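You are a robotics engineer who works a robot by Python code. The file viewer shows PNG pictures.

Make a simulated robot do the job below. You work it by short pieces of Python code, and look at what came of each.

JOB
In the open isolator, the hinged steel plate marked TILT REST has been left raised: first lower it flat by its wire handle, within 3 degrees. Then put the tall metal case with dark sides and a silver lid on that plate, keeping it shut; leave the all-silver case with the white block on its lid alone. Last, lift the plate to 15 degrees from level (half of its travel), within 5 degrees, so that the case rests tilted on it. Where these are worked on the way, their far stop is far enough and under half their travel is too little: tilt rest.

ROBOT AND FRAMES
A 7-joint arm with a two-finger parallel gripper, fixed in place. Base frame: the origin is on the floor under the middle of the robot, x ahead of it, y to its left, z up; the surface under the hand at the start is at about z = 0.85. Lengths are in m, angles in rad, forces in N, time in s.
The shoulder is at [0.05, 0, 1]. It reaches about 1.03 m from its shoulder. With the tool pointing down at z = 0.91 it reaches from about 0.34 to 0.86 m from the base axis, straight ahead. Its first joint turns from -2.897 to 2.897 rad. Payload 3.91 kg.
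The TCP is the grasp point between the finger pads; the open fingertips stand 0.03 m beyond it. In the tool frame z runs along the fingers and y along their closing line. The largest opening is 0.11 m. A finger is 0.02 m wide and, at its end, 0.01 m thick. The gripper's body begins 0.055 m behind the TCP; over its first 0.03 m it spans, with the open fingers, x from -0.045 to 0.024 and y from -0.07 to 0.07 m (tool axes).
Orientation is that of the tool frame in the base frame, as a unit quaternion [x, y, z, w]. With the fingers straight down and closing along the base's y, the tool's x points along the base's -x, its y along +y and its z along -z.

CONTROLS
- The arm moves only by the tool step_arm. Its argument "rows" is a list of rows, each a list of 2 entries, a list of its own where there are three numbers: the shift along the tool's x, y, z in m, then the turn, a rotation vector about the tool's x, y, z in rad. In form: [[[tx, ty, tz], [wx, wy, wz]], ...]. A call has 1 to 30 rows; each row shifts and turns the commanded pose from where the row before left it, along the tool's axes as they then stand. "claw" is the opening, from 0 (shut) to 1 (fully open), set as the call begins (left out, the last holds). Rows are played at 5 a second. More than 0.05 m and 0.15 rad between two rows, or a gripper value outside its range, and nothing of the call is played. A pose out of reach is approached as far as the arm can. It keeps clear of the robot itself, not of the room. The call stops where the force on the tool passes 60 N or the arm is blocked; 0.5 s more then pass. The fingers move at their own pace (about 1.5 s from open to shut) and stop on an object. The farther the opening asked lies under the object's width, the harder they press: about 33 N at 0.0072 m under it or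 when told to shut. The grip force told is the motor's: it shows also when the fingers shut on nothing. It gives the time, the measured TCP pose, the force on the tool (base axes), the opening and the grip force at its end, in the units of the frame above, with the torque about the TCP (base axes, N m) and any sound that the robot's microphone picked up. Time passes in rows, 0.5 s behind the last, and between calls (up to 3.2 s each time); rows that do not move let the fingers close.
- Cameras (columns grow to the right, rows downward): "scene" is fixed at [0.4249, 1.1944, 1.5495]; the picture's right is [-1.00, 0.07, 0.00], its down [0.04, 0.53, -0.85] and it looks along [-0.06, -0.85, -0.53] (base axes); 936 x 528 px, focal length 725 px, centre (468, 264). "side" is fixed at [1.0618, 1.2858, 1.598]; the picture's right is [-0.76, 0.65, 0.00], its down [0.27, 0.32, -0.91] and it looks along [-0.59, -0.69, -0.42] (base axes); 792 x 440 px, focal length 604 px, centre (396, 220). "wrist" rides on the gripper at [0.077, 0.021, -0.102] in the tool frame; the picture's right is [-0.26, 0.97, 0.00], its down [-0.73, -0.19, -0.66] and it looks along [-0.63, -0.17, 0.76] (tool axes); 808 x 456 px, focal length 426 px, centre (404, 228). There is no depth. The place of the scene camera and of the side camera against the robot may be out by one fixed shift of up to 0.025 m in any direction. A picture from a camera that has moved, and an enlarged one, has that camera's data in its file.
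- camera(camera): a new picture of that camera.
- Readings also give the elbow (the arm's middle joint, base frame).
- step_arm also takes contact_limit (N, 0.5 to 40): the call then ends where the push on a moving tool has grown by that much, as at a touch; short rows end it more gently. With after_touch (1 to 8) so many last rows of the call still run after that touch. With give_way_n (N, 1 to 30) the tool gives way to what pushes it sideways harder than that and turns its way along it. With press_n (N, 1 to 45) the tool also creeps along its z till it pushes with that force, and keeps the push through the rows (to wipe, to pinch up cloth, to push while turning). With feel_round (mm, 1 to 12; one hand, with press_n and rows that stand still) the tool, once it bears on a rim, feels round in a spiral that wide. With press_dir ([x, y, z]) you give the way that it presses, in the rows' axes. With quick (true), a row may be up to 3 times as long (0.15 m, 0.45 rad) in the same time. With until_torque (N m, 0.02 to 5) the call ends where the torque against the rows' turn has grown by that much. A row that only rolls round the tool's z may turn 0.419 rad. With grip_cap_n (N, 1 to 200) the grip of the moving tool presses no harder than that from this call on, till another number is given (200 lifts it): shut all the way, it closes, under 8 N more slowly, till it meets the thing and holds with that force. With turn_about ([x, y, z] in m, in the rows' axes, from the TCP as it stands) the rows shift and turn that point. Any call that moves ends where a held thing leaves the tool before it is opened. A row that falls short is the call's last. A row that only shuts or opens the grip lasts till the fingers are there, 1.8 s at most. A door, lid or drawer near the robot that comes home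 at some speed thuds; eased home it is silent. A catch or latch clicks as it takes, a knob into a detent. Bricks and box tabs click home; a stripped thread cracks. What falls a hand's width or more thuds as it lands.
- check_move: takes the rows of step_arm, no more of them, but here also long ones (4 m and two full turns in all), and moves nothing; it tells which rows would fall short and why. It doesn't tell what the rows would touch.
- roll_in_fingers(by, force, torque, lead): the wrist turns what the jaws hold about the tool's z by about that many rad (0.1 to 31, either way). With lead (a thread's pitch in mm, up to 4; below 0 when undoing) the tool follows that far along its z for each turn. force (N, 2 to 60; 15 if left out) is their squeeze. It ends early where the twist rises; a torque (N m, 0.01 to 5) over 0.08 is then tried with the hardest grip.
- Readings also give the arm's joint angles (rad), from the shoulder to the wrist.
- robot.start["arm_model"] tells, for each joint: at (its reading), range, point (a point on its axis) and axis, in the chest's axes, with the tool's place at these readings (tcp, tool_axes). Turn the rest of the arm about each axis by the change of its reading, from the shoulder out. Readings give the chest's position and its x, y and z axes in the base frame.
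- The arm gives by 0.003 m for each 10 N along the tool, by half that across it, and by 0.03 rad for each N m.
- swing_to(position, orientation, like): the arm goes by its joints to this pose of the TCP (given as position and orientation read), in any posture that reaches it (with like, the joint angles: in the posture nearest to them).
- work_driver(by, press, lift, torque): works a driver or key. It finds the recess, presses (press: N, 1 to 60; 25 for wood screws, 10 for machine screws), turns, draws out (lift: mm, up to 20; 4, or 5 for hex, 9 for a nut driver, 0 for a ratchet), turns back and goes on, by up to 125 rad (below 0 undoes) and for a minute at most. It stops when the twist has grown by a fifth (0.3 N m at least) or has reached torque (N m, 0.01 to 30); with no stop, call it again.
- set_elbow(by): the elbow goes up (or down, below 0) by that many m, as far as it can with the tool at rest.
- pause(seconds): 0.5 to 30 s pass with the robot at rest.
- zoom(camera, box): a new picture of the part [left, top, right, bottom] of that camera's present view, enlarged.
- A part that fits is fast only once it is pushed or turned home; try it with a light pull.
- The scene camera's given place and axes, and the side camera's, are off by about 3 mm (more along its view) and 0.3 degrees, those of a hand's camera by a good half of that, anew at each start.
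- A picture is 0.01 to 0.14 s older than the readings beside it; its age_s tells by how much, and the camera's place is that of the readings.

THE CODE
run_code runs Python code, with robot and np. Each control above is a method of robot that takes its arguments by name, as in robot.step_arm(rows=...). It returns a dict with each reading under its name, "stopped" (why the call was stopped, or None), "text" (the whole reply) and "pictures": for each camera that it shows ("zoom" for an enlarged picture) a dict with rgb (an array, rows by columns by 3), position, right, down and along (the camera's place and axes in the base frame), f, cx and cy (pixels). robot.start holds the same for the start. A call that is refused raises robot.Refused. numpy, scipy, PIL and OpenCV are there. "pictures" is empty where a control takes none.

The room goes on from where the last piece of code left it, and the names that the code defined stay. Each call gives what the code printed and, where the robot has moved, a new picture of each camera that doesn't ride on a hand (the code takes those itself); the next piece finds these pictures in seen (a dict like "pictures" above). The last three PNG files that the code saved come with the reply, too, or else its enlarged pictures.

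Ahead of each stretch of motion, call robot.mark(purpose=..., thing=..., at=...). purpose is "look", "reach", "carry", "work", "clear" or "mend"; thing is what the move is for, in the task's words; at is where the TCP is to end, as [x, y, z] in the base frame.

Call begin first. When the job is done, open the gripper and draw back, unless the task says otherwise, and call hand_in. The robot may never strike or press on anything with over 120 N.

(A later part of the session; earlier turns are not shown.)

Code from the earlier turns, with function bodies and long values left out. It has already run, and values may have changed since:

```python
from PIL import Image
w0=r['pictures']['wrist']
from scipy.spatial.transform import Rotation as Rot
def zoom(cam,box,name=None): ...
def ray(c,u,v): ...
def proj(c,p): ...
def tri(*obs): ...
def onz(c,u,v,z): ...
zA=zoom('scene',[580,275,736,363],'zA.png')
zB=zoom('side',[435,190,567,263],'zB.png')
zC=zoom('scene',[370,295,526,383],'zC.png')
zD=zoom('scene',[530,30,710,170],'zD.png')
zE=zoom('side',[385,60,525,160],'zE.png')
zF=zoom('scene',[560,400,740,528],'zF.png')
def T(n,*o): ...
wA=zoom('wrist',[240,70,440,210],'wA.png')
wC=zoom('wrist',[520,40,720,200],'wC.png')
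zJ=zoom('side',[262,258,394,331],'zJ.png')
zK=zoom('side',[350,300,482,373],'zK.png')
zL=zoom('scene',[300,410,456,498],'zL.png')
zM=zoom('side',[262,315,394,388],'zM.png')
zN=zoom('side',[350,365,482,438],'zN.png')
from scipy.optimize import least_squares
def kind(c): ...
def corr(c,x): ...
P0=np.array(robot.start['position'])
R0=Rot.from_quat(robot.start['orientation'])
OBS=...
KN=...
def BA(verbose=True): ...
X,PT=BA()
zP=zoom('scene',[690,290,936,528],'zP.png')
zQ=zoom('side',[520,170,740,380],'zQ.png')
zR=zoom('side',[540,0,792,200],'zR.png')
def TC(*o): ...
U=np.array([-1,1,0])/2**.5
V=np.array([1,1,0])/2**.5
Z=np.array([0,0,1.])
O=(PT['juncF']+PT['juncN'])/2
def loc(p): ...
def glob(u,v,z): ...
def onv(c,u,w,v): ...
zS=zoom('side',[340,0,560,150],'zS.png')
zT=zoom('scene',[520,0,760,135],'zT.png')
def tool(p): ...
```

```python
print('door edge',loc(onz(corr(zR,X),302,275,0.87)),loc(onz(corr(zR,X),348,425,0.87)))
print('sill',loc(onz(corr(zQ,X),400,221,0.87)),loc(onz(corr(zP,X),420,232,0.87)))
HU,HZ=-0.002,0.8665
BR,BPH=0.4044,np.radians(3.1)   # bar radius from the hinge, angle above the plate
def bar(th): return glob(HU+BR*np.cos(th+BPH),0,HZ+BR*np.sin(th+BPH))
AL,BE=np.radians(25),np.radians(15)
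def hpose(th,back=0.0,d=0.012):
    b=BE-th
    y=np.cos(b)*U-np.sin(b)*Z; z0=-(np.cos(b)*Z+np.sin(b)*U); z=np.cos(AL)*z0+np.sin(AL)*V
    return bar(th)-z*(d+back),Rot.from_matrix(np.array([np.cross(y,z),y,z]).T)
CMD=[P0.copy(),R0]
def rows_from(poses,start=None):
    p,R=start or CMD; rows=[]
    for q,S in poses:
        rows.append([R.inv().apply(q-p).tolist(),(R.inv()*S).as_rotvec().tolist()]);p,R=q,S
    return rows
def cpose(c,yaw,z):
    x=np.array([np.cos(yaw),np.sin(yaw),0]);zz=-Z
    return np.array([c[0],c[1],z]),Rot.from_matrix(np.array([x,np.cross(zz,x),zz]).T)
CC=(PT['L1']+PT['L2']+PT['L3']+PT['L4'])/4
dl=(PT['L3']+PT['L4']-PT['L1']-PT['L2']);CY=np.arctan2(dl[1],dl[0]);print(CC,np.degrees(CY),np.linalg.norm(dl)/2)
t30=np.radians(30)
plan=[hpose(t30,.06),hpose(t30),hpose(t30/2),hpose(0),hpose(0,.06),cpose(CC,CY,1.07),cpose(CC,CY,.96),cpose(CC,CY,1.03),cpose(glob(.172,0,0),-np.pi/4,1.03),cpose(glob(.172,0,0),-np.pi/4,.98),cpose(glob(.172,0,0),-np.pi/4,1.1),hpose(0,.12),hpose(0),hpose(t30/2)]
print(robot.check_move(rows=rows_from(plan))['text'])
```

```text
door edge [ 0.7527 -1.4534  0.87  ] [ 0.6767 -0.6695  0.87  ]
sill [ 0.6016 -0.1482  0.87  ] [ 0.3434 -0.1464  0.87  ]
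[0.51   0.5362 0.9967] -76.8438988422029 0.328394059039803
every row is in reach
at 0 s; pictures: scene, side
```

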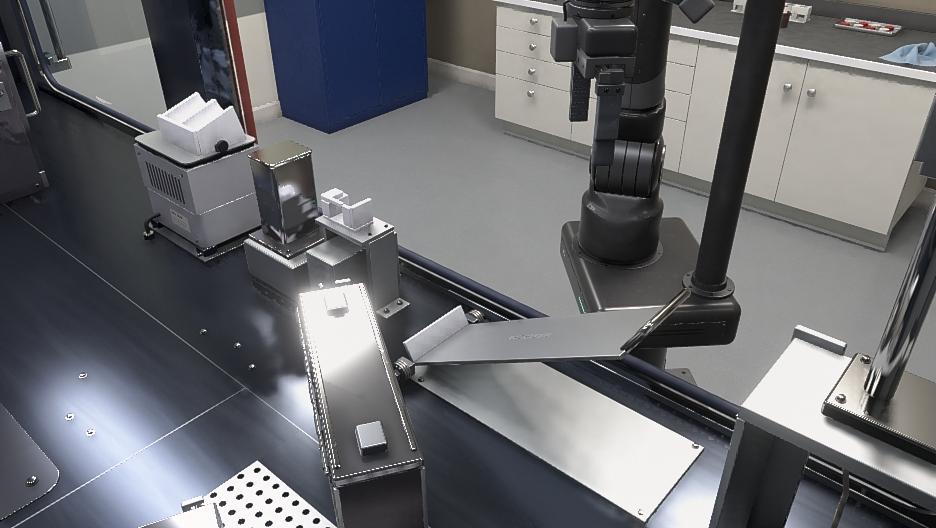

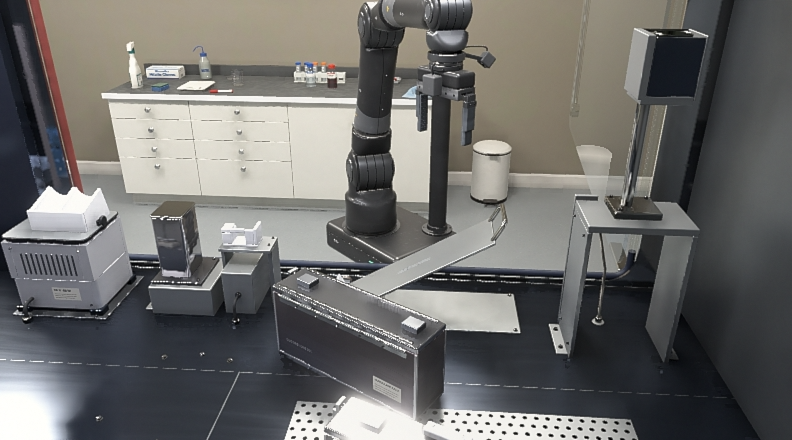

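```python
from scipy.spatial.transform import Slerp
def ease(n):
    t=np.arange(1,n+1)/n; return 0.5*t+0.5*(3*t*t-2*t**3)
def line(a,b,n):
    sl=Slerp([0,1],Rot.concatenate([a[1],b[1]]))
    return [(a[0]+(b[0]-a[0])*s,sl(min(s,1))) for s in ease(n)]
LAST={}
def go(poses,still=0,**kw):
    global LAST
    rows=rows_from(poses)+[[[0,0,0],[0,0,0]]]*still
    r=robot.step_arm(rows=rows,**kw);LAST=r
    if poses: CMD[0],CMD[1]=poses[-1]
    p=np.array(r['position']);R=Rot.from_quat(r['orientation'])
    print(r['text']);F=np.array(r['wrist_force'])
    print('stopped',r['stopped'],'loc',loc(p),'err',p-CMD[0],(CMD[1].inv()*R).as_rotvec(),'F uvz',np.array([F@U,F@V,F[2]]))
    if r['stopped']: CMD[0],CMD[1]=p,R
    return r
def meas(): return np.array(LAST['position']),Rot.from_quat(LAST['orientation'])
def wrist(name):
    w=robot.camera(camera='wrist')['pictures']['wrist'];Image.fromarray(w['rgb']).save(name);return w
robot.mark(purpose='reach',thing='wire handle of the tilt rest',at=hpose(t30)[0].tolist())
r=go(line(CMD,hpose(t30,.04),10),claw=0.3)
M1=meas();W1=r['gripper_width']
w1=wrist('w1.png')
a1=zoom('scene',[560,210,770,370],'a1.png')
b1=zoom('side',[425,150,575,250],'b1.png')
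print(proj(corr(w1,X),bar(t30)),proj(corr(w1,X),bar(t30)+V*.04),proj(corr(w1,X),bar(t30)-V*.04))
```

```text
t: 2.5
position: [0.1545, 0.5551, 1.135]
orientation: [-0.345, 0.905, 0.2, 0.149]
wrist_force: [0.3, -0.5, 0.2]
moment: [-0.01, 0.01, 0.02]
gripper_width: 0.0335
grasp_force: 0.1
joint angles: [-1.26, 0.089, 0.15, 1.834, -0.099, 0.719, 0.737]
elbow: [0.0683, 0.0758, 1.4132]
joints allow a turn about the tool's z of: [2.269, -3.84]
chest position: [0.0008, -0.0007, 0.9999]
chest axes: [[1.0, 0.0004, 0.0], [-0.0004, 1.0, 0.0], [0.0, 0.0, 1.0]]
stopped None loc [ 0.3266 -0.0234  1.135 ] err [-0.0024  0.0004  0.0021] [-0.0008  0.001  -0.0011] F uvz [-0.5657 -0.1414  0.2   ]
[404.8214 132.1899] [423.7946 180.6304] [375.8861  58.3151]
at 2 s; pictures: scene, side, w1.png, a1.png, b1.png
```

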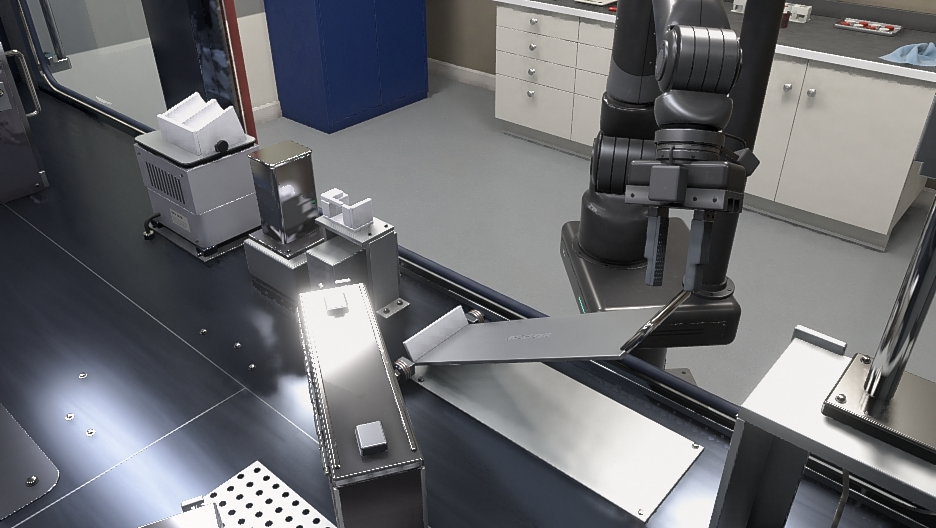

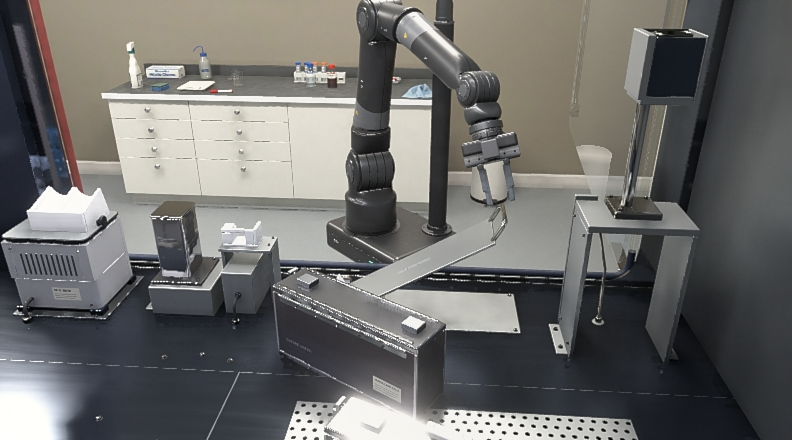

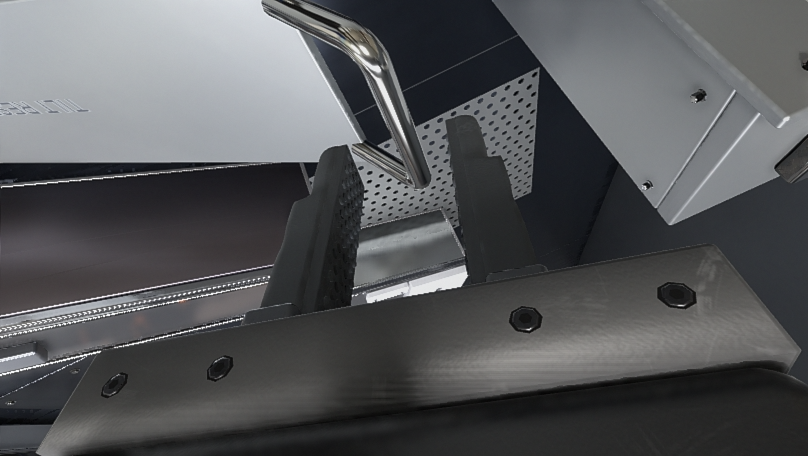

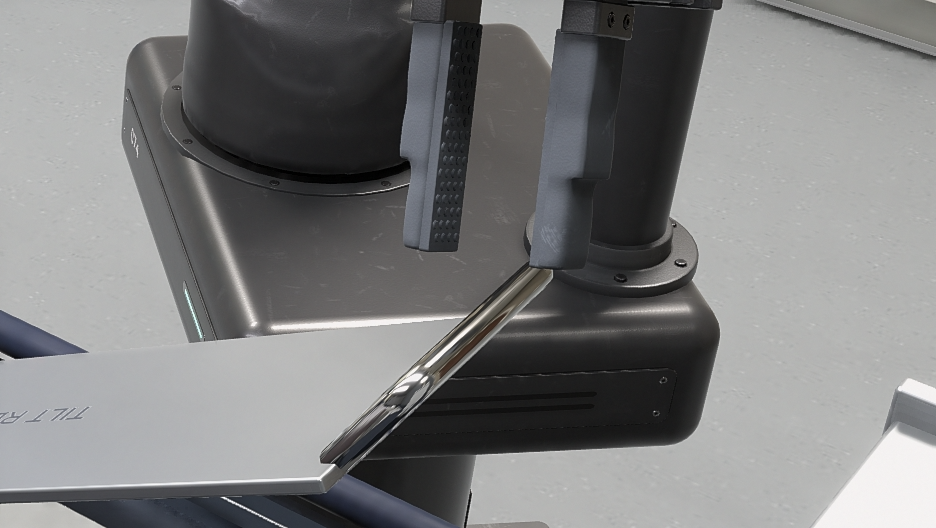

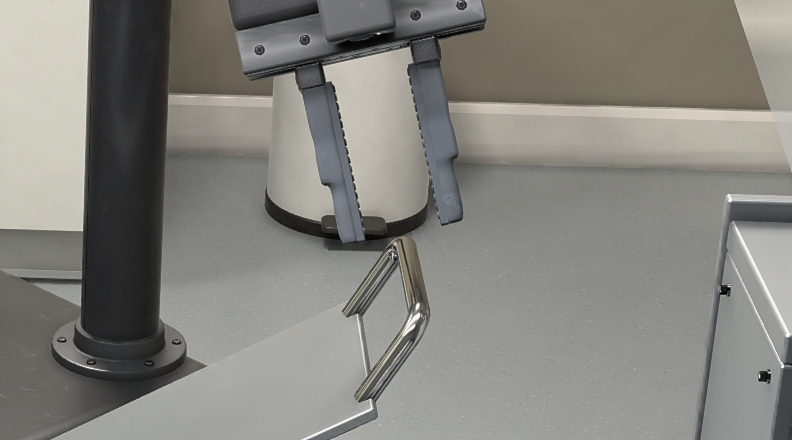

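```python
camt=R0.inv().apply(w0['position']-P0);print(camt, M1[1].inv().apply(w1['position']-M1[0]))
hw=W1/2
KN+=[((-.0095,-hw,0.03),*M1,a1,430,251),((.0095,-hw,0.03),*M1,a1,457,250),((-.0095,-hw,0.03),*M1,b1,364,240),((-.0095,hw,0.03),*M1,b1,441,225)]
OBS['scr1']=[(b1,724,290),(w1,698,95)]
OBS['scr2']=[(b1,764,376),(w1,646,185),(zF,824,69)]
X,PT=BA()
for t,P,R,c,u,w in KN: print(kind(c),proj(corr(c,X),P+R.apply(t))-[u,w])
# bar axis as a line along V: fit (u,z)
LO=[(w1,388,92),(w1,414,163),(zB,404,105),(zB,420,172),(zA,620,130),(zA,470,272)]
def f(q):
    r=[]
    for c,u,w in LO:
        o,d=ray(corr(c,X),u,w);n=np.cross(d,V);n/=np.linalg.norm(n);r.append((glob(q[0],0,q[1])-o)@n)
    return r
s=least_squares(f,[.337,1.087]);print(s.x,s.fun,loc(bar(t30)))
for n in ['bcF','bcN','pcN','juncF','juncN']: print(n,loc(PT[n]))
print(loc(TC((zC,152,487),(wA,592,313))[0]))
```

```text
[ 0.0766  0.0189 -0.1009] [ 0.0781  0.0169 -0.1001]
cost 21.969031575063422 54 max 2.4049381989776317
[[-0.0118 -0.0022 -0.0131]
 [-0.     -0.0004  0.0011]
 [ 0.0009 -0.006   0.0009]
 [ 0.0005  0.0006  0.0005]
 [ 0.0029 -0.0009 -0.0025]
 [ 0.0008 -0.0002 -0.0018]
 [ 0.0056  0.0025  0.0025]] 0.0004997395588980731
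boltF [0.0878 0.5549 0.8577] [0.0018 0.0019 0.003 ]
boltN [0.1835 0.6514 0.8571] [0.0013 0.0016 0.0027]
bcF [0.0775 0.5583 0.8544] [0.0019 0.0019 0.003 ]
bcN [0.1814 0.6623 0.8527] [0.0013 0.0016 0.0027]
pcN [0.2175 0.607  1.0508] [0.001  0.0015 0.0019]
kN [0.4787 0.6606 1.0082] [0.0012 0.0015 0.0021]
kF [0.5346 0.425  1.0093] [0.0012 0.0012 0.0022]
L1 [0.5125 0.7066 0.9966] [0.0013 0.0016 0.0022]
L2 [0.4275 0.6856 0.996 ] [0.0012 0.0015 0.0021]
L3 [0.5885 0.3873 0.9965] [0.0013 0.0014 0.0023]
L4 [0.5032 0.3676 0.997 ] [0.0011 0.0014 0.0023]
br1 [0.4855 0.2362 0.8576] [0.0014 0.0022 0.0031]
br2 [0.4645 0.2152 0.858 ] [0.0014 0.0023 0.0031]
stopF [0.3705 0.2876 0.8968] [0.0011 0.0018 0.0027]
stopN [0.4559 0.3711 0.8951] [0.0012 0.0016 0.0027]
juncF [0.3587 0.3002 0.8701] [0.0012 0.0019 0.003 ]
juncN [0.4424 0.3839 0.8698] [0.0012 0.0016 0.0028]
latch [0.5313 0.3663 1.0016] [0.0012 0.0014 0.0023]
railNp [0.51   0.6935 0.9998] [0.0013 0.0015 0.0021]
railNm [0.4359 0.6764 1.0009] [0.0012 0.0015 0.0021]
scr1 [0.1023 0.7014 1.107 ] [0.0008 0.0014 0.0014]
scr2 [0.1633 0.7614 1.1074] [0.001  0.0016 0.0015]
scene [-3.3619  0.9634]
side [-0.3805  0.5389]
scene [-2.4143  1.3092]
side [ 0.1521 -1.031 ]
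wrist [-1.1749  9.7041]
wrist [-1.6059 -1.8266]
scene [ 2.2808 -3.0499]
scene [ 3.9439 -2.0724]
side [ 4.8442 -4.026 ]
side [ 1.1328 -4.3127]
[0.3373 1.0859] [-0.0006 -0.0014  0.0004  0.0012 -0.0001  0.0006] [ 0.3368 -0.      1.0873]
bcF [ 0.3833 -0.0756  0.8544]
bcN [0.3834 0.0715 0.8527]
pcN [0.3188 0.0579 1.0508]
juncF [ 0.0019 -0.0592  0.8701]
juncN [0.0019 0.0591 0.8698]
[-0.0001  0.0947  0.8666]
at 2 s; pictures: none, as the robot has not moved
```

```python
def camM(c):
    M=np.array([c['right'],c['down'],c['along']]).T;A,_,B=np.linalg.svd(M);return Rot.from_matrix(A@B)
camR=R0.inv()*camM(w0)
def toolpose(w):
    R=camM(w)*camR.inv();return np.array(w['position'])-R.apply(camt),R
M1=toolpose(w1);print(M1[0]-CMD[0],(CMD[1].inv()*M1[1]).as_rotvec())
KN=KN[:4]+[KN[5]]+[((-.0095,-hw,0.03),*M1,a1,430,251),((.0095,-hw,0.03),*M1,a1,457,250),((-.0095,-hw,0.03),*M1,b1,364,240),((-.0095,hw,0.03),*M1,b1,441,225)]
X,PT=BA()
for t,P,R,c,u,w in KN: print(kind(c),proj(corr(c,X),P+R.apply(t))-[u,w])
s=least_squares(f,[.337,1.087]);print(s.x,s.fun,loc(bar(t30)))
for n in ['bcF','bcN','pcN','juncF','juncN']: print(n,loc(PT[n]))
print(loc(TC((zC,152,487),(wA,592,313))[0]))
print(onv(zJ,510,138,-.081),onv(zC,636,143,-.081))
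```

```text
[-0.0021 -0.0014  0.0001] [-0.0031  0.0023  0.0014]
cost 13.854543232389515 52 max 1.6242216185619724
[[-0.011  -0.0017 -0.0132]
 [ 0.     -0.0002  0.0013]
 [ 0.0017 -0.0057  0.002 ]
 [ 0.0004  0.0003  0.0002]
 [ 0.0029 -0.0013 -0.0012]
 [ 0.0007 -0.0008 -0.0021]
 [ 0.0041  0.0012  0.0021]] 0.00040396270461483247
boltF [0.0881 0.5541 0.8565] [0.0017 0.0019 0.0028]
boltN [0.184  0.6508 0.856 ] [0.0013 0.0016 0.0026]
bcF [0.0777 0.5575 0.8532] [0.0018 0.0019 0.0029]
bcN [0.1819 0.6618 0.8515] [0.0013 0.0016 0.0026]
pcN [0.2179 0.6066 1.0501] [0.001  0.0015 0.0019]
kN [0.4795 0.6602 1.0077] [0.0012 0.0015 0.002 ]
kF [0.5352 0.4241 1.0089] [0.0011 0.0012 0.0021]
L1 [0.5134 0.7061 0.9961] [0.0013 0.0015 0.0021]
L2 [0.4282 0.6852 0.9954] [0.0011 0.0015 0.002 ]
L3 [0.5892 0.3863 0.9961] [0.0013 0.0013 0.0022]
L4 [0.5038 0.3666 0.9966] [0.0011 0.0013 0.0022]
br1 [0.4861 0.2347 0.857 ] [0.0014 0.0022 0.003 ]
br2 [0.4651 0.2136 0.8573] [0.0014 0.0023 0.003 ]
stopF [0.3709 0.2862 0.896 ] [0.001  0.0017 0.0026]
stopN [0.4565 0.3699 0.8944] [0.0011 0.0015 0.0026]
juncF [0.3591 0.2989 0.8692] [0.0011 0.0019 0.0029]
juncN [0.443  0.3827 0.8691] [0.0011 0.0015 0.0027]
latch [0.5319 0.3653 1.0013] [0.0011 0.0013 0.0022]
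railNp [0.5109 0.693  0.9993] [0.0012 0.0015 0.0021]
railNm [0.4367 0.6759 1.0003] [0.0011 0.0015 0.002 ]
scr1 [0.1024 0.7012 1.1063] [0.0009 0.0014 0.0014]
scr2 [0.1638 0.7615 1.1068] [0.001  0.0016 0.0015]
scene [-2.4112  0.465 ]
side [ 0.6836 -0.048 ]
scene [-1.4952  0.7501]
side [ 1.1785 -1.6532]
wrist [0.3414 1.4942]
scene [ 0.6371 -1.9022]
scene [ 2.3492 -1.0111]
side [ 2.379  -2.1998]
side [-1.5718 -2.7019]
[0.337  1.0853] [-0.0003 -0.0012  0.0002  0.001  -0.0002  0.0006] [ 0.3368 -0.      1.0873]
bcF [ 0.3826 -0.0759  0.8532]
bcN [0.3826 0.0714 0.8515]
pcN [0.3182 0.0579 1.0501]
juncF [ 0.0007 -0.0598  0.8692]
juncN [0.0007 0.0588 0.8691]
[-0.0013  0.0944  0.8659]
[-0.0016 -0.081   0.8676] [-0.002  -0.081   0.8667]
at 2 s; pictures: none, as the robot has not moved
```

```python
HU,HZ=-0.0015,0.866
BR=np.hypot(.337-HU,1.0855-HZ);BPH=np.arctan2(1.0855-HZ,.337-HU)-t30;print(BR,np.degrees(BPH))
CMD[0]=CMD[0]+np.array([-.0015,-.0005,.0008])
r=go(line(CMD,hpose(t30),4))
r=go([],still=1,claw=0.0)
w2=wrist('w2.png')
b2=zoom('side',[425,165,575,265],'b2.png')
```

```text
0.4034383472105744 2.9613533513845582
t: 3.7
position: [0.1622, 0.5747, 1.0965]
orientation: [-0.344, 0.905, 0.2, 0.148]
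wrist_force: [-0.5, 0.0, 0.1]
moment: [-0.02, -0.02, -0.02]
gripper_width: 0.0335
grasp_force: 0.0
joint angles: [-1.258, 0.166, 0.15, 1.84, -0.124, 0.642, 0.756]
elbow: [0.0762, 0.1046, 1.4057]
joints allow a turn about the tool's z of: [2.443, -4.538]
chest position: [0.0008, -0.0007, 0.9999]
chest axes: [[1.0, 0.0004, 0.0], [-0.0004, 1.0, -0.0001], [0.0, 0.0001, 1.0]]
stopped None loc [ 0.335  -0.0041  1.0965] err [0.0001 0.0013 0.0005] [-0.0012  0.0024  0.0012] F uvz [ 0.3536 -0.3536  0.1   ]
t: 4.7
position: [0.1617, 0.5738, 1.0976]
orientation: [-0.341, 0.907, 0.2, 0.147]
wrist_force: [-1.7, 2.3, 1.7]
mean force: [-0.82, 0.74, 0.57]
moment: [-0.04, 0.02, -0.18]
gripper_width: 0.0101
grasp_force: 33.0
joint angles: [-1.262, 0.164, 0.148, 1.84, -0.126, 0.644, 0.764]
elbow: [0.0762, 0.1046, 1.4057]
joints allow a turn about the tool's z of: [2.443, -4.538]
chest position: [0.0008, -0.0007, 0.9999]
chest axes: [[1.0, 0.0004, 0.0], [-0.0004, 1.0, -0.0001], [0.0, 0.0001, 1.0]]
stopped None loc [ 0.3347 -0.0051  1.0976] err [-0.0004  0.0004  0.0016] [-0.0002  0.0036  0.0084] F uvz [2.8284 0.4243 1.7   ]
at 5 s; pictures: scene, side, w2.png, b2.png
```

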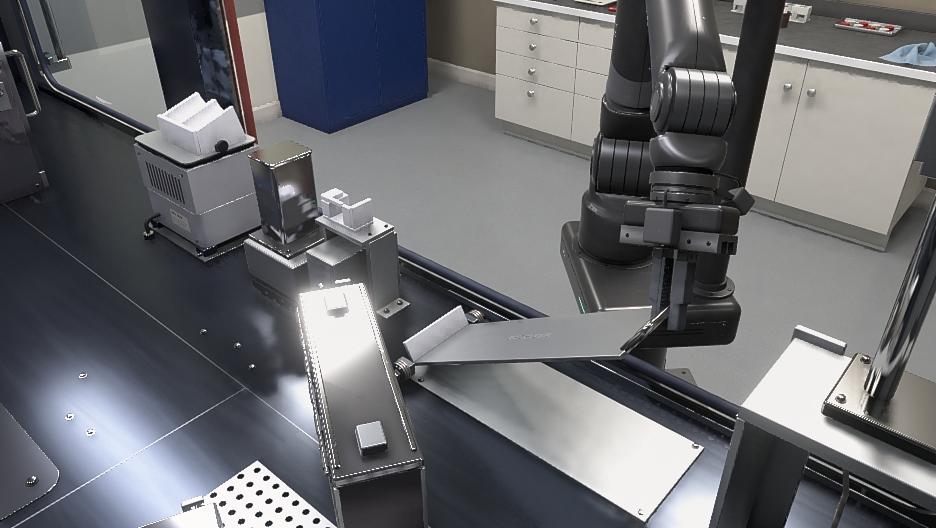

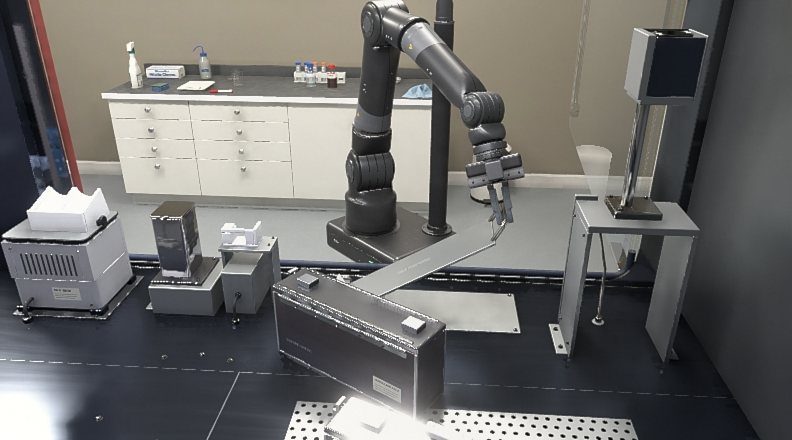

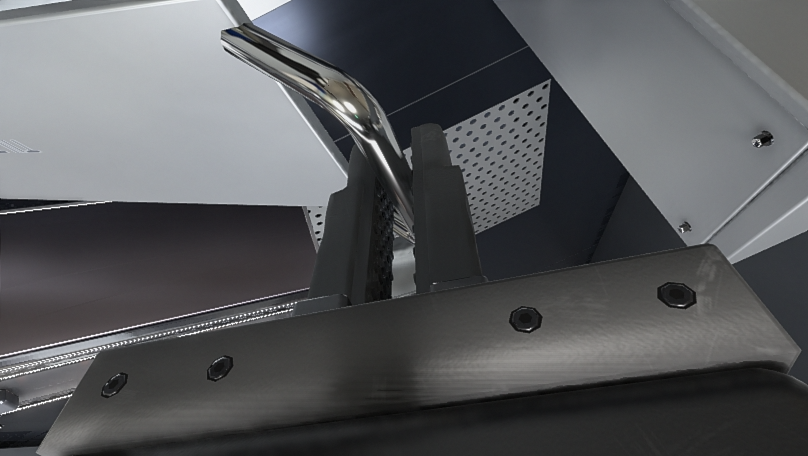

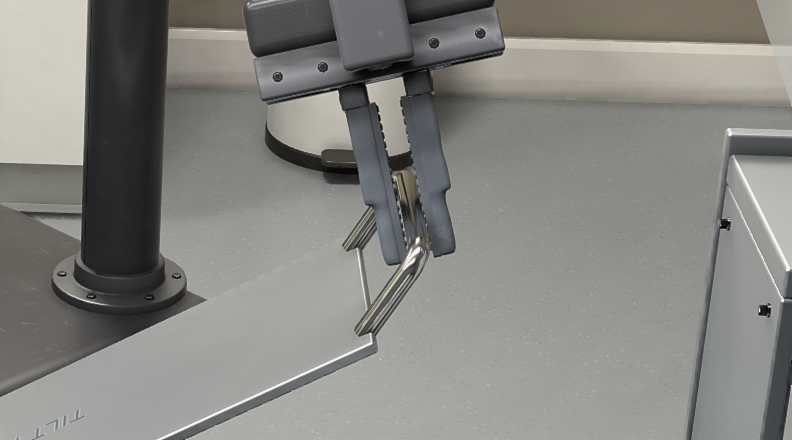

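```python
def arc(a,b,n): return [hpose(np.radians(a+(b-a)*s)) for s in ease(n)]
robot.mark(purpose='work',thing='tilt rest (lower it flat by its wire handle)',at=hpose(0)[0].tolist())
r=go(arc(30,4,16))
w3=wrist('w3.png')
b3=zoom('side',[420,230,620,370],'b3.png')
a3=zoom('scene',[540,380,800,528],'a3.png')
```

```text
t: 8.2
position: [0.1157, 0.6224, 0.9301]
orientation: [-0.387, 0.891, -0.003, 0.237]
wrist_force: [-0.1, -1.3, 7.5]
moment: [0.12, 0.04, -0.24]
gripper_width: 0.0101
grasp_force: 33.1
joint angles: [-1.628, 0.548, -0.028, 1.719, -0.625, 0.798, 1.213]
elbow: [0.0352, 0.2505, 1.3393]
joints allow a turn about the tool's z of: [1.571, -4.538]
chest position: [0.0008, -0.0008, 0.9999]
chest axes: [[1.0, 0.0004, 0.0], [-0.0004, 1.0, 0.0001], [0.0, -0.0001, 1.0]]
heard: click
stopped None loc [ 0.4016 -0.0032  0.9301] err [0.0009 0.0017 0.0045] [ 0.0018 -0.0041  0.0086] F uvz [-0.8485 -0.9899  7.5   ]
at 8 s; pictures: scene, side, w3.png, b3.png, a3.png
```

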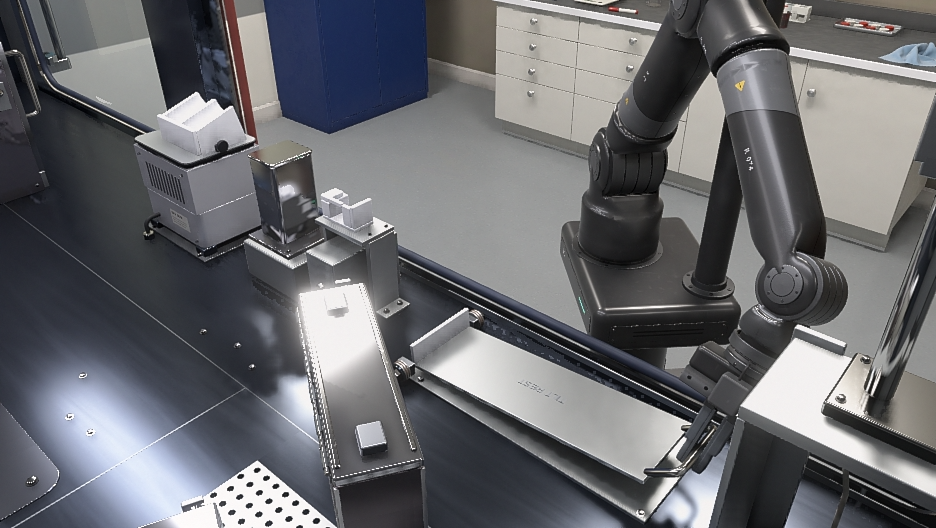

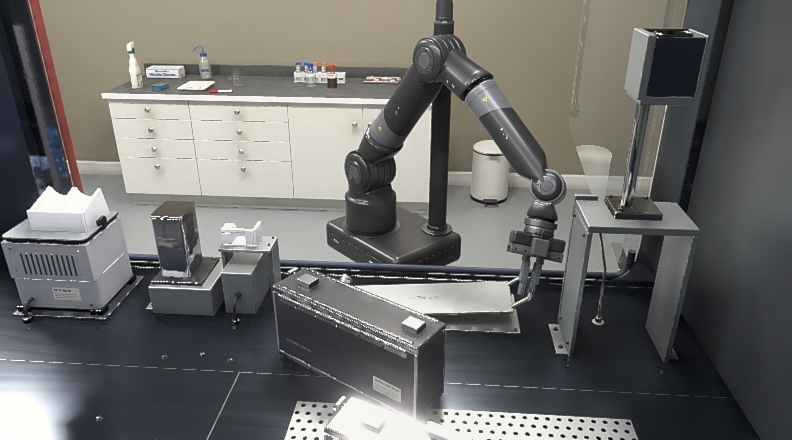

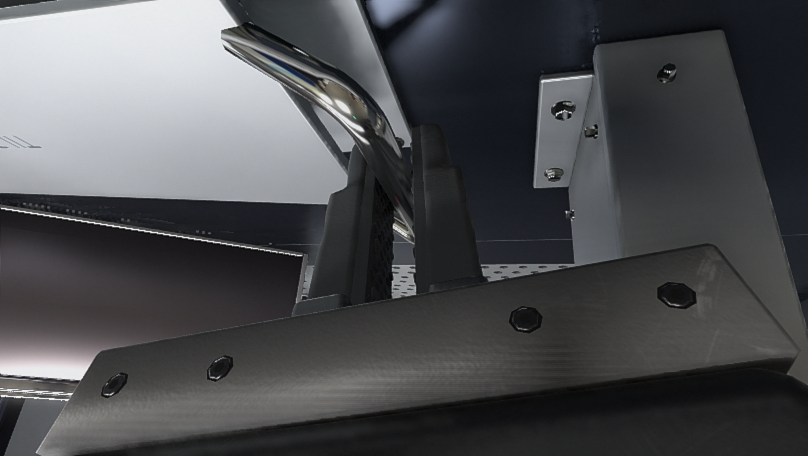

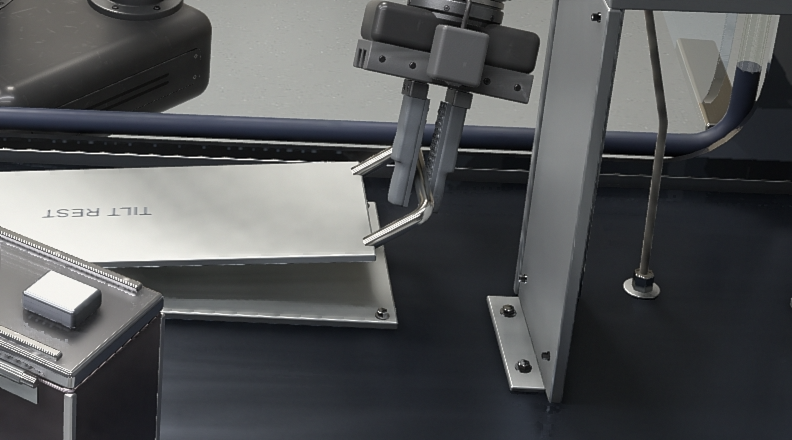

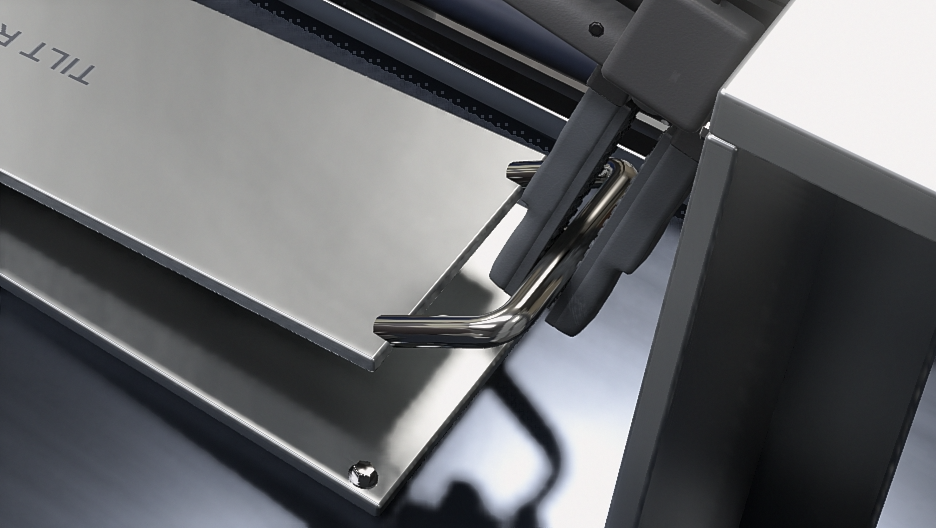

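```python
p,e=TC((a3,372,362),(b3,375,255));q=loc(p);print(q,e,np.degrees(np.arctan2(q[2]-HZ,q[0]-HU)), np.degrees(np.arctan2(1.0501-HZ,.3182-HU)))
r=go(arc(4,-0.7,7),contact_limit=10)
w4=wrist('w4.png')
b4=zoom('side',[420,260,570,350],'b4.png')
a4=zoom('scene',[560,420,750,528],'a4.png')
```

```text
[0.3663 0.0574 0.8939] [0.0002111001855986299, 0.00021110018559848868] 4.337699915036235 29.935590412504972
t: 10.0
position: [0.1124, 0.6247, 0.8966]
orientation: [-0.395, 0.883, -0.041, 0.251]
wrist_force: [-0.8, -1.1, 7.8]
moment: [0.11, -0.07, -0.27]
gripper_width: 0.0101
grasp_force: 32.9
joint angles: [-1.667, 0.627, -0.051, 1.689, -0.665, 0.831, 1.246]
elbow: [0.0235, 0.2759, 1.3169]
joints allow a turn about the tool's z of: [1.396, -4.538]
chest position: [0.0008, -0.0008, 0.9999]
chest axes: [[1.0, 0.0004, 0.0], [-0.0004, 1.0, 0.0001], [0.0, -0.0001, 1.0]]
heard: click
stopped None loc [ 0.4056 -0.0039  0.8966] err [0.0001 0.0015 0.0042] [ 0.0024 -0.0028  0.0051] F uvz [-0.2121 -1.3435  7.8   ]
at 10 s; pictures: scene, side, w4.png, b4.png, a4.png
```

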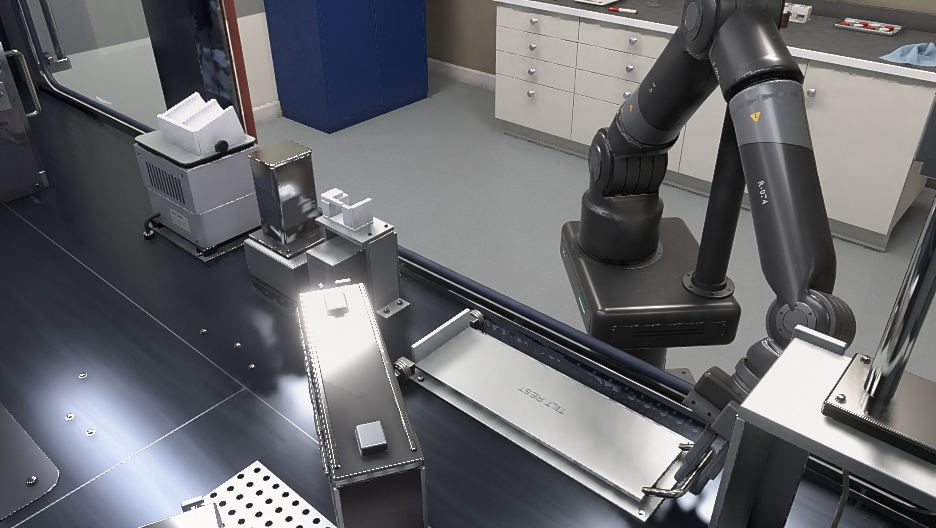

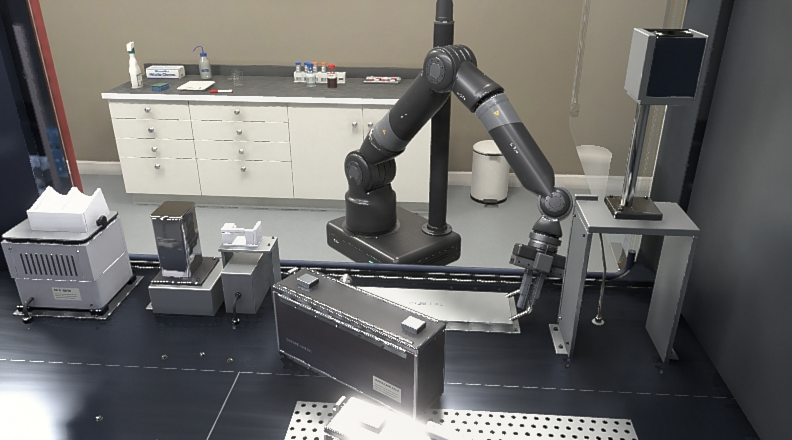

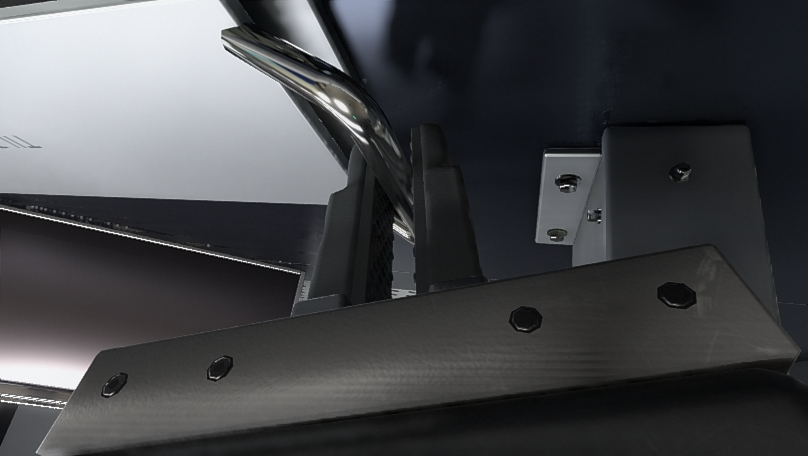

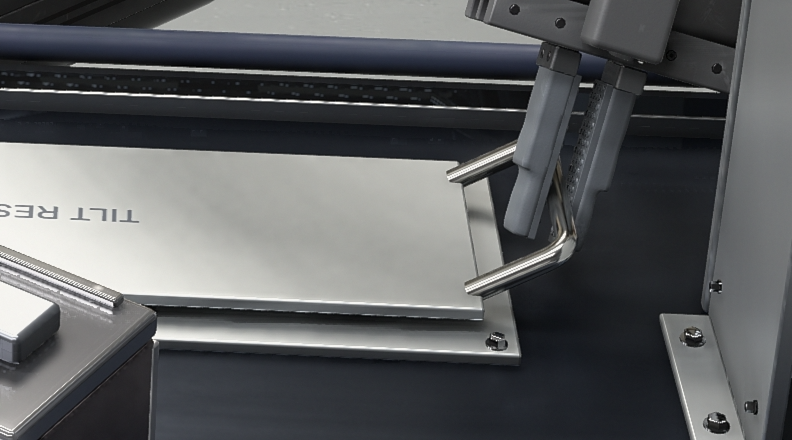

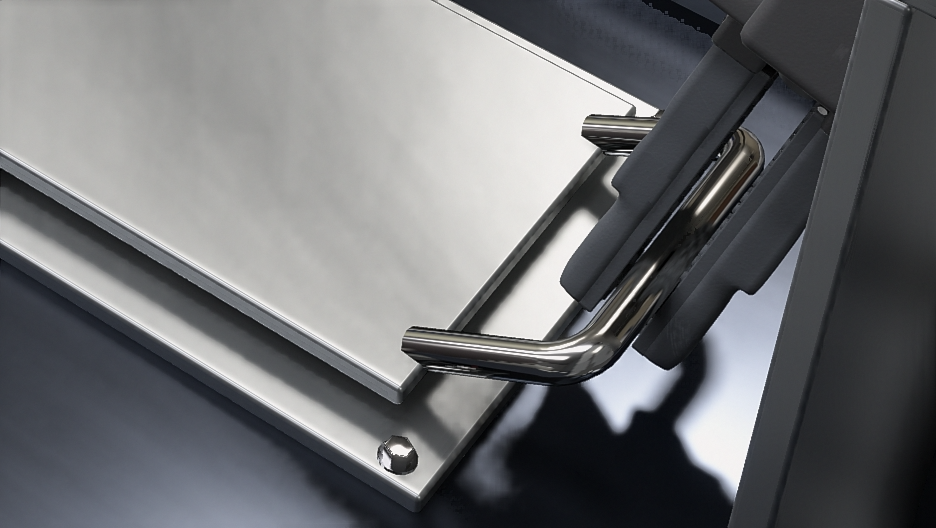

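```python
for o in ([(a4,399,390),(b4,483,308)],[(a4,635,107),(b4,459,162)]):
    p,e=TC(*o);q=loc(p);print(q,e,np.degrees(np.arctan2(q[2]-0.8678,q[0]-HU)))
CC=(PT['L1']+PT['L2']+PT['L3']+PT['L4'])/4
dl=(PT['L3']+PT['L4']-PT['L1']-PT['L2']);CY=np.arctan2(dl[1],dl[0]);print(CC,np.degrees(CY),(PT['kN']+PT['kF'])/2)
CA=np.array([np.cos(CY),np.sin(CY),0]);CB=np.cross(Z,CA)
def cl(p): q=p-CC;return np.array([q@CA,q@CB,p[2]])
print(CB)
for n in ['L1','L2','L3','L4','kN','kF','latch']: print(n,cl(PT[n]))
for n,o in {'pin end':[(zL,167,387),(zK,331,313)],'trim+':[(zL,215,472),(zK,398,335)],'trim-':[(zL,742,347),(zK,576,180)]}.items():
    p,e=TC(*o);print(n,cl(p),np.round(e,4))
def onb(c,u,w,b):
    o,d=ray(corr(c,X),u,w);return cl(o+d*(b-(o-CC)@CB)/(d@CB))
print('bottom',onb(zM,101,215,.045),onb(zN,390,336,.045),onb(zN,561,168,-.045),onb(wA,528,369,-.045),onb(wC,358,116,-.045))
print('brass',onb(wA,572,374,-.047))
```

```text
[0.3676 0.0577 0.8648] [0.0003292604001681644, 0.0003292604001681955] -0.4596947379445227
[ 0.3677 -0.0612  0.8647] [0.00011450104326306812, 0.00011450104326304552] -0.48344558234072194
[0.5087 0.536  0.9961] -76.65281885499738 [0.5074 0.5421 1.0083]
[ 0.973   0.2309 -0.    ]
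L1 [-0.1644  0.0438  0.9961]
L2 [-0.1637 -0.0438  0.9954]
L3 [0.1643 0.0438 0.9961]
L4 [ 0.1638 -0.0438  0.9966]
kN [-0.1275  0.0003  1.0077]
kF [0.115  0.     1.0089]
latch [ 0.1715 -0.0168  1.0013]
pin end [-0.1446  0.0482  0.9837] [0.0001 0.0001]
trim+ [-0.1629  0.0432  0.9818] [0. 0.]
trim- [-0.1644 -0.0439  0.9833] [0.0003 0.0003]
bottom [0.1643 0.045  0.8475] [-0.1638  0.045   0.8479] [-0.1642 -0.045   0.8459] [ 0.1634 -0.045   0.849 ] [-0.1629 -0.045   0.8495]
brass [ 0.1387 -0.047   0.8722]
at 10 s; pictures: none, as the robot has not moved
```

```python
def bez(pts,Ra,Rb,n,r0=0.0,r1=1.0):
    from math import comb
    t=np.linspace(0,1,400);m=len(pts)-1
    B=sum(comb(m,k)*((1-t)**(m-k)*t**k)[:,None]*np.array(pts[k]) for k in range(m+1))
    L=np.r_[0,np.cumsum(np.linalg.norm(np.diff(B,axis=0),axis=1))];L/=L[-1]
    sl=Slerp([0,1],Rot.concatenate([Ra,Rb]));out=[]
    for s in ease(n):
        p=np.array([np.interp(s,L,B[:,i]) for i in range(3)]);q=np.clip((s-r0)/(r1-r0),0,1);q=.6*q+.4*(3*q*q-2*q**3)
        out.append((p,sl(min(q,1))))
    return out
def boxpts(lo,hi,n=5): return np.array(np.meshgrid(*[np.linspace(a,b,n) for a,b in zip(lo,hi)])).reshape(3,-1).T
def grip_pts(w):
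    h=w/2;P=[boxpts((-.024,-.058,-.105),(.024,.058,-.055),7),boxpts((-.046,-.017,-.1),(-.024,.017,-.058)),boxpts((.06,0,-.135),(.105,.045,-.088))]
    for s in (1,-1): P+=[boxpts((-.01,s*h,0),(.01,s*(h+.01),.03)),boxpts((-.013,s*h,-.07),(.013,s*(h+.018),0))]
    a=np.linspace(0,2*np.pi,24)
    for z,r in ((-.11,.04),(-.13,.045),(-.16,.047),(-.18,.06),(-.205,.06),(-.24,.05)): P.append(np.c_[r*np.cos(a),r*np.sin(a),z+0*a])
    return np.vstack(P)
def dbox(Q,lo,hi): return np.linalg.norm(np.maximum(np.maximum(np.array(lo)-Q,Q-np.array(hi)),0),axis=1).min()
def locs(P): return np.c_[(P-O)@U,(P-O)@V,P[:,2]]
def cls(P): return np.c_[(P-CC)@CA,(P-CC)@CB,P[:,2]]
def clear(poses,ws,placed=False):
    rows=rows_from(poses)
    for (p,R),w,row in zip(poses,ws,rows):
        P=p+R.apply(grip_pts(w));Q=locs(P)
        c=dbox(Q,(0,-.05,.86),(.338,.055,1.03)) if placed else dbox(cls(P),(-.166,-.045,.84),(.18,.053,1.01))
        print(loc(p),'stand %.3f head %.3f case %.3f plate %.3f | %.3f %.3f'%(dbox(Q,(.465,.02,.8),(.7,.15,1.145)),dbox(Q,(.5,.03,1.1),(.62,.2,1.47)),c,dbox(Q,(0,-.06,.8),(.368,.06,.867)),np.linalg.norm(row[0]),np.linalg.norm(row[1])))
GC=CC+CB*.003
pre=cpose(GC,CY,1.055)
s0=hpose(np.radians(-.3))
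path=bez([s0[0],s0[0]+Z*.2-V*.05,pre[0]+Z*.1,pre[0]],s0[1],pre[1],18,0.05,.9)
clear(path,np.minimum(.033+.015*np.arange(1,19),.11))
```

```text
[ 0.4035 -0.0086  0.9122] stand 0.026 head 0.071 case 0.284 plate 0.022 | 0.020 0.007
[ 0.4    -0.011   0.9335] stand 0.025 head 0.072 case 0.280 plate 0.044 | 0.022 0.018
[ 0.3921 -0.0106  0.9578] stand 0.027 head 0.075 case 0.271 plate 0.071 | 0.026 0.044
[ 0.3791 -0.0061  0.9832] stand 0.030 head 0.079 case 0.254 plate 0.088 | 0.029 0.057
[0.361  0.0027 1.0077] stand 0.037 head 0.081 case 0.231 plate 0.103 | 0.032 0.071
[0.3387 0.0155 1.0298] stand 0.054 head 0.093 case 0.205 plate 0.119 | 0.034 0.084
[0.3134 0.0313 1.0491] stand 0.076 head 0.113 case 0.178 plate 0.137 | 0.036 0.094
[0.286  0.0495 1.0654] stand 0.104 head 0.140 case 0.151 plate 0.154 | 0.037 0.102
[0.2574 0.0693 1.0787] stand 0.136 head 0.170 case 0.123 plate 0.169 | 0.037 0.105
[0.2282 0.09   1.089 ] stand 0.169 head 0.204 case 0.099 plate 0.182 | 0.037 0.104
[0.1992 0.1112 1.0965] stand 0.203 head 0.236 case 0.079 plate 0.191 | 0.037 0.099
[0.1708 0.1322 1.101 ] stand 0.235 head 0.267 case 0.068 plate 0.199 | 0.036 0.090
[0.1437 0.1525 1.1026] stand 0.266 head 0.295 case 0.065 plate 0.205 | 0.034 0.078
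[0.1185 0.1717 1.1009] stand 0.294 head 0.321 case 0.062 plate 0.209 | 0.032 0.064
[0.0959 0.189  1.0957] stand 0.318 head 0.344 case 0.056 plate 0.210 | 0.029 0.049
[0.0772 0.2035 1.0861] stand 0.337 head 0.363 case 0.046 plate 0.206 | 0.026 0.016
[0.0648 0.2133 1.0715] stand 0.350 head 0.376 case 0.031 plate 0.198 | 0.022 0.000
[0.0611 0.2161 1.055 ] stand 0.354 head 0.379 case 0.016 plate 0.185 | 0.017 0.000
at 10 s; pictures: none, as the robot has not moved
```

```python
robot.mark(purpose='clear',thing='wire handle of the tilt rest',at=s0[0].tolist())
r=go([s0],still=1,claw=0.3)
assert r['gripper_width']>0.02
robot.mark(purpose='reach',thing='tall metal case with dark sides and a silver lid',at=cpose(GC,CY,.958)[0].tolist())
r=go(path,claw=1.0)
w5=wrist('w5.png');M5=toolpose(w5);W5=r['gripper_width']
a5=zoom('scene',[250,240,480,400],'a5.png')
b5=zoom('side',[260,210,450,350],'b5.png')
```

```text
t: 10.8
position: [0.1126, 0.6231, 0.8946]
orientation: [-0.397, 0.883, -0.038, 0.248]
wrist_force: [0.5, 0.7, -0.2]
moment: [-0.02, 0.01, 0.01]
gripper_width: 0.0328
grasp_force: 0.2
joint angles: [-1.66, 0.625, -0.045, 1.695, -0.661, 0.82, 1.237]
elbow: [0.0266, 0.2769, 1.3188]
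joints allow a turn about the tool's z of: [1.396, -4.538]
chest position: [0.0008, -0.0007, 0.9999]
chest axes: [[1.0, 0.0004, 0.0], [-0.0004, 1.0, -0.0001], [0.0, 0.0001, 1.0]]
stopped None loc [ 0.4043 -0.0049  0.8946] err [ 0.0002  0.     -0.0006] [ 0.     -0.0001 -0.0001] F uvz [ 0.1414  0.8485 -0.2   ]
t: 14.8
position: [0.5122, 0.5375, 1.0556]
orientation: [0.785, -0.619, -0.001, 0.0]
wrist_force: [0.1, 0.3, -0.3]
moment: [-0.01, -0.02, -0.01]
gripper_width: 0.1095
grasp_force: 0.0
joint angles: [-0.742, 0.735, 0.234, 1.009, -0.157, 1.414, -0.864]
elbow: [0.271, 0.2174, 1.2854]
joints allow a turn about the tool's z of: [4.189, -2.269]
chest position: [0.0009, -0.0007, 0.9999]
chest axes: [[1.0, 0.0004, -0.0001], [-0.0004, 1.0, -0.0001], [0.0001, 0.0001, 1.0]]
stopped None loc [0.0612 0.2171 1.0556] err [0.0006 0.0008 0.0006] [-0.0012 -0.0016 -0.0024] F uvz [ 0.1414  0.2828 -0.3   ]
at 15 s; pictures: scene, side, w5.png, a5.png, b5.png
```

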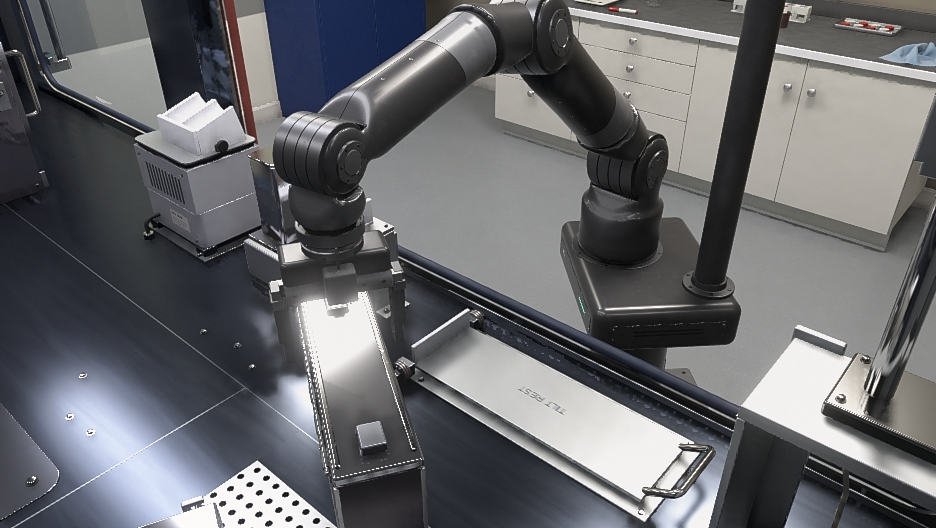

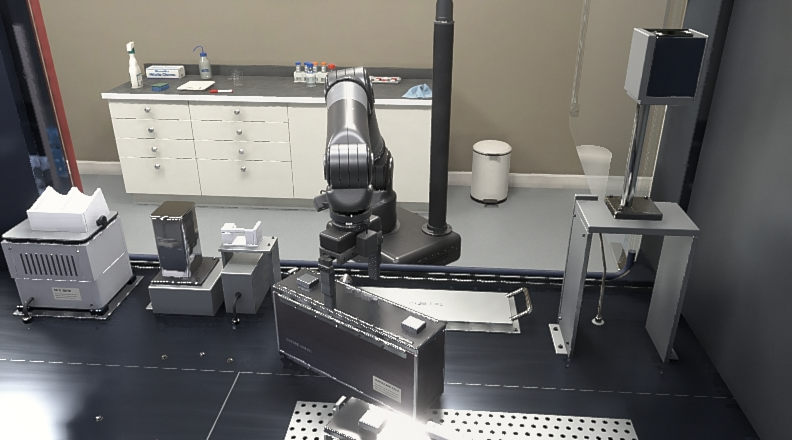

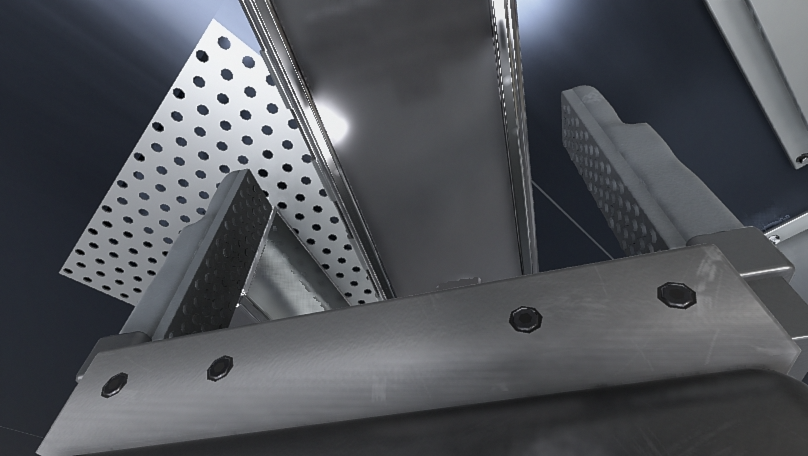

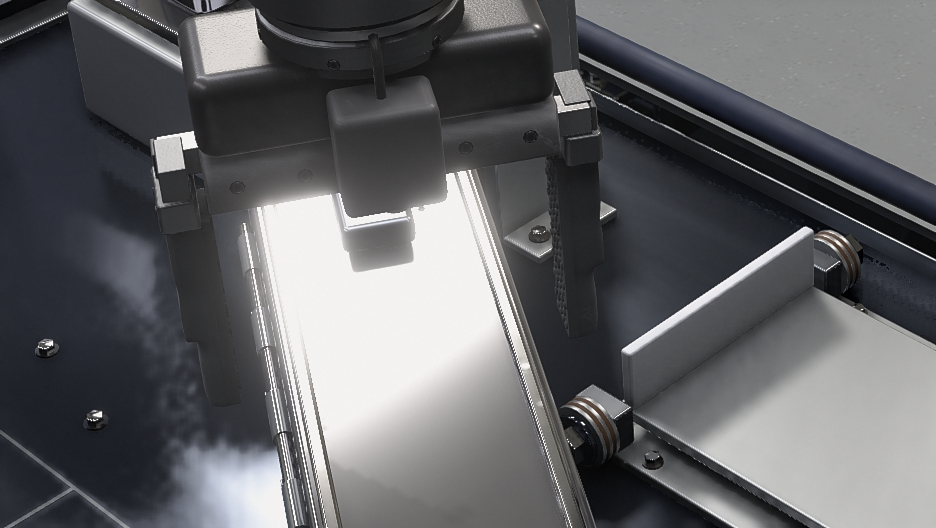

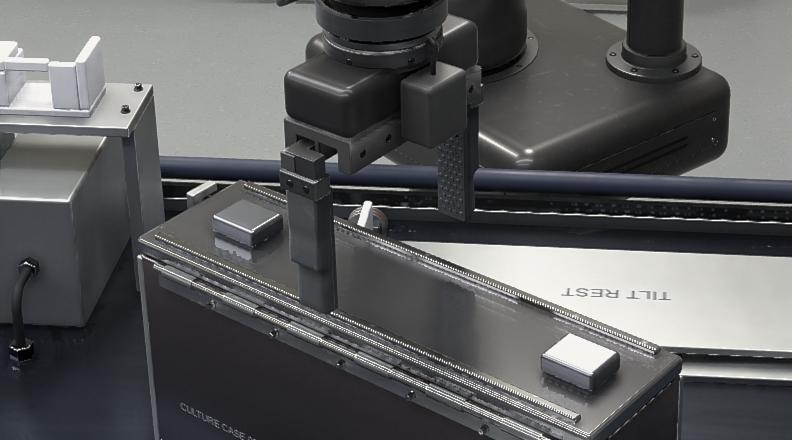

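```python
c=corr(w5,X)
for n,(u,v,z) in {'R top':(518,5,.995),'R mid':(529,150,.995),'R bot':(538,268,.995),'L top':(240,3,.984),'L mid':(288,108,.984),'L bot':(378,298,.984)}.items(): print(n,cl(onz(c,u,v,z)))
print('tool',cl(M5[0]),cl(meas()[0]))
for n,o in {'tip':[(a5,570,338),(b5,464,221)],'screw':[(a5,237,187),(b5,364,153)],'screw2':[(a5,306,177),(b5,389,138)]}.items():
    p,e=TC(*o);print(n,cl(p),np.round(e,4))
print('screws tool at start',tool(TC((zD,330,137),(zE,391,156))[0]),tool(TC((zD,313,113),(zE,356,147))[0]))
print('stop', onv(a5,633,409,.0588),onv(a5,814,286,-.06),onv(a5,630,353,.0588))
```

```text
R top [ 0.0346 -0.0448  0.995 ]
R mid [-0.0246 -0.0444  0.995 ]
R bot [-0.1008 -0.044   0.995 ]
L top [0.0584 0.0523 0.984 ]
L mid [0.016  0.0528 0.984 ]
L bot [-0.1148  0.0524  0.984 ]
tool [0.003  0.0041 1.0553] [-0.0006  0.0038  1.0556]
tip [-0.0092 -0.0516  1.023 ] [0. 0.]
screw [-0.0252  0.051   1.1177] [0.0001 0.0001]
screw2 [-0.0244  0.0299  1.1169] [0.0002 0.0002]
screws tool at start [-0.0221  0.0458 -0.0632] [-0.0225  0.0257 -0.0635]
stop [0.0036 0.0588 0.8672] [ 0.0037 -0.06    0.8662] [0.0037 0.0588 0.898 ]
at 15 s; pictures: none, as the robot has not moved
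```

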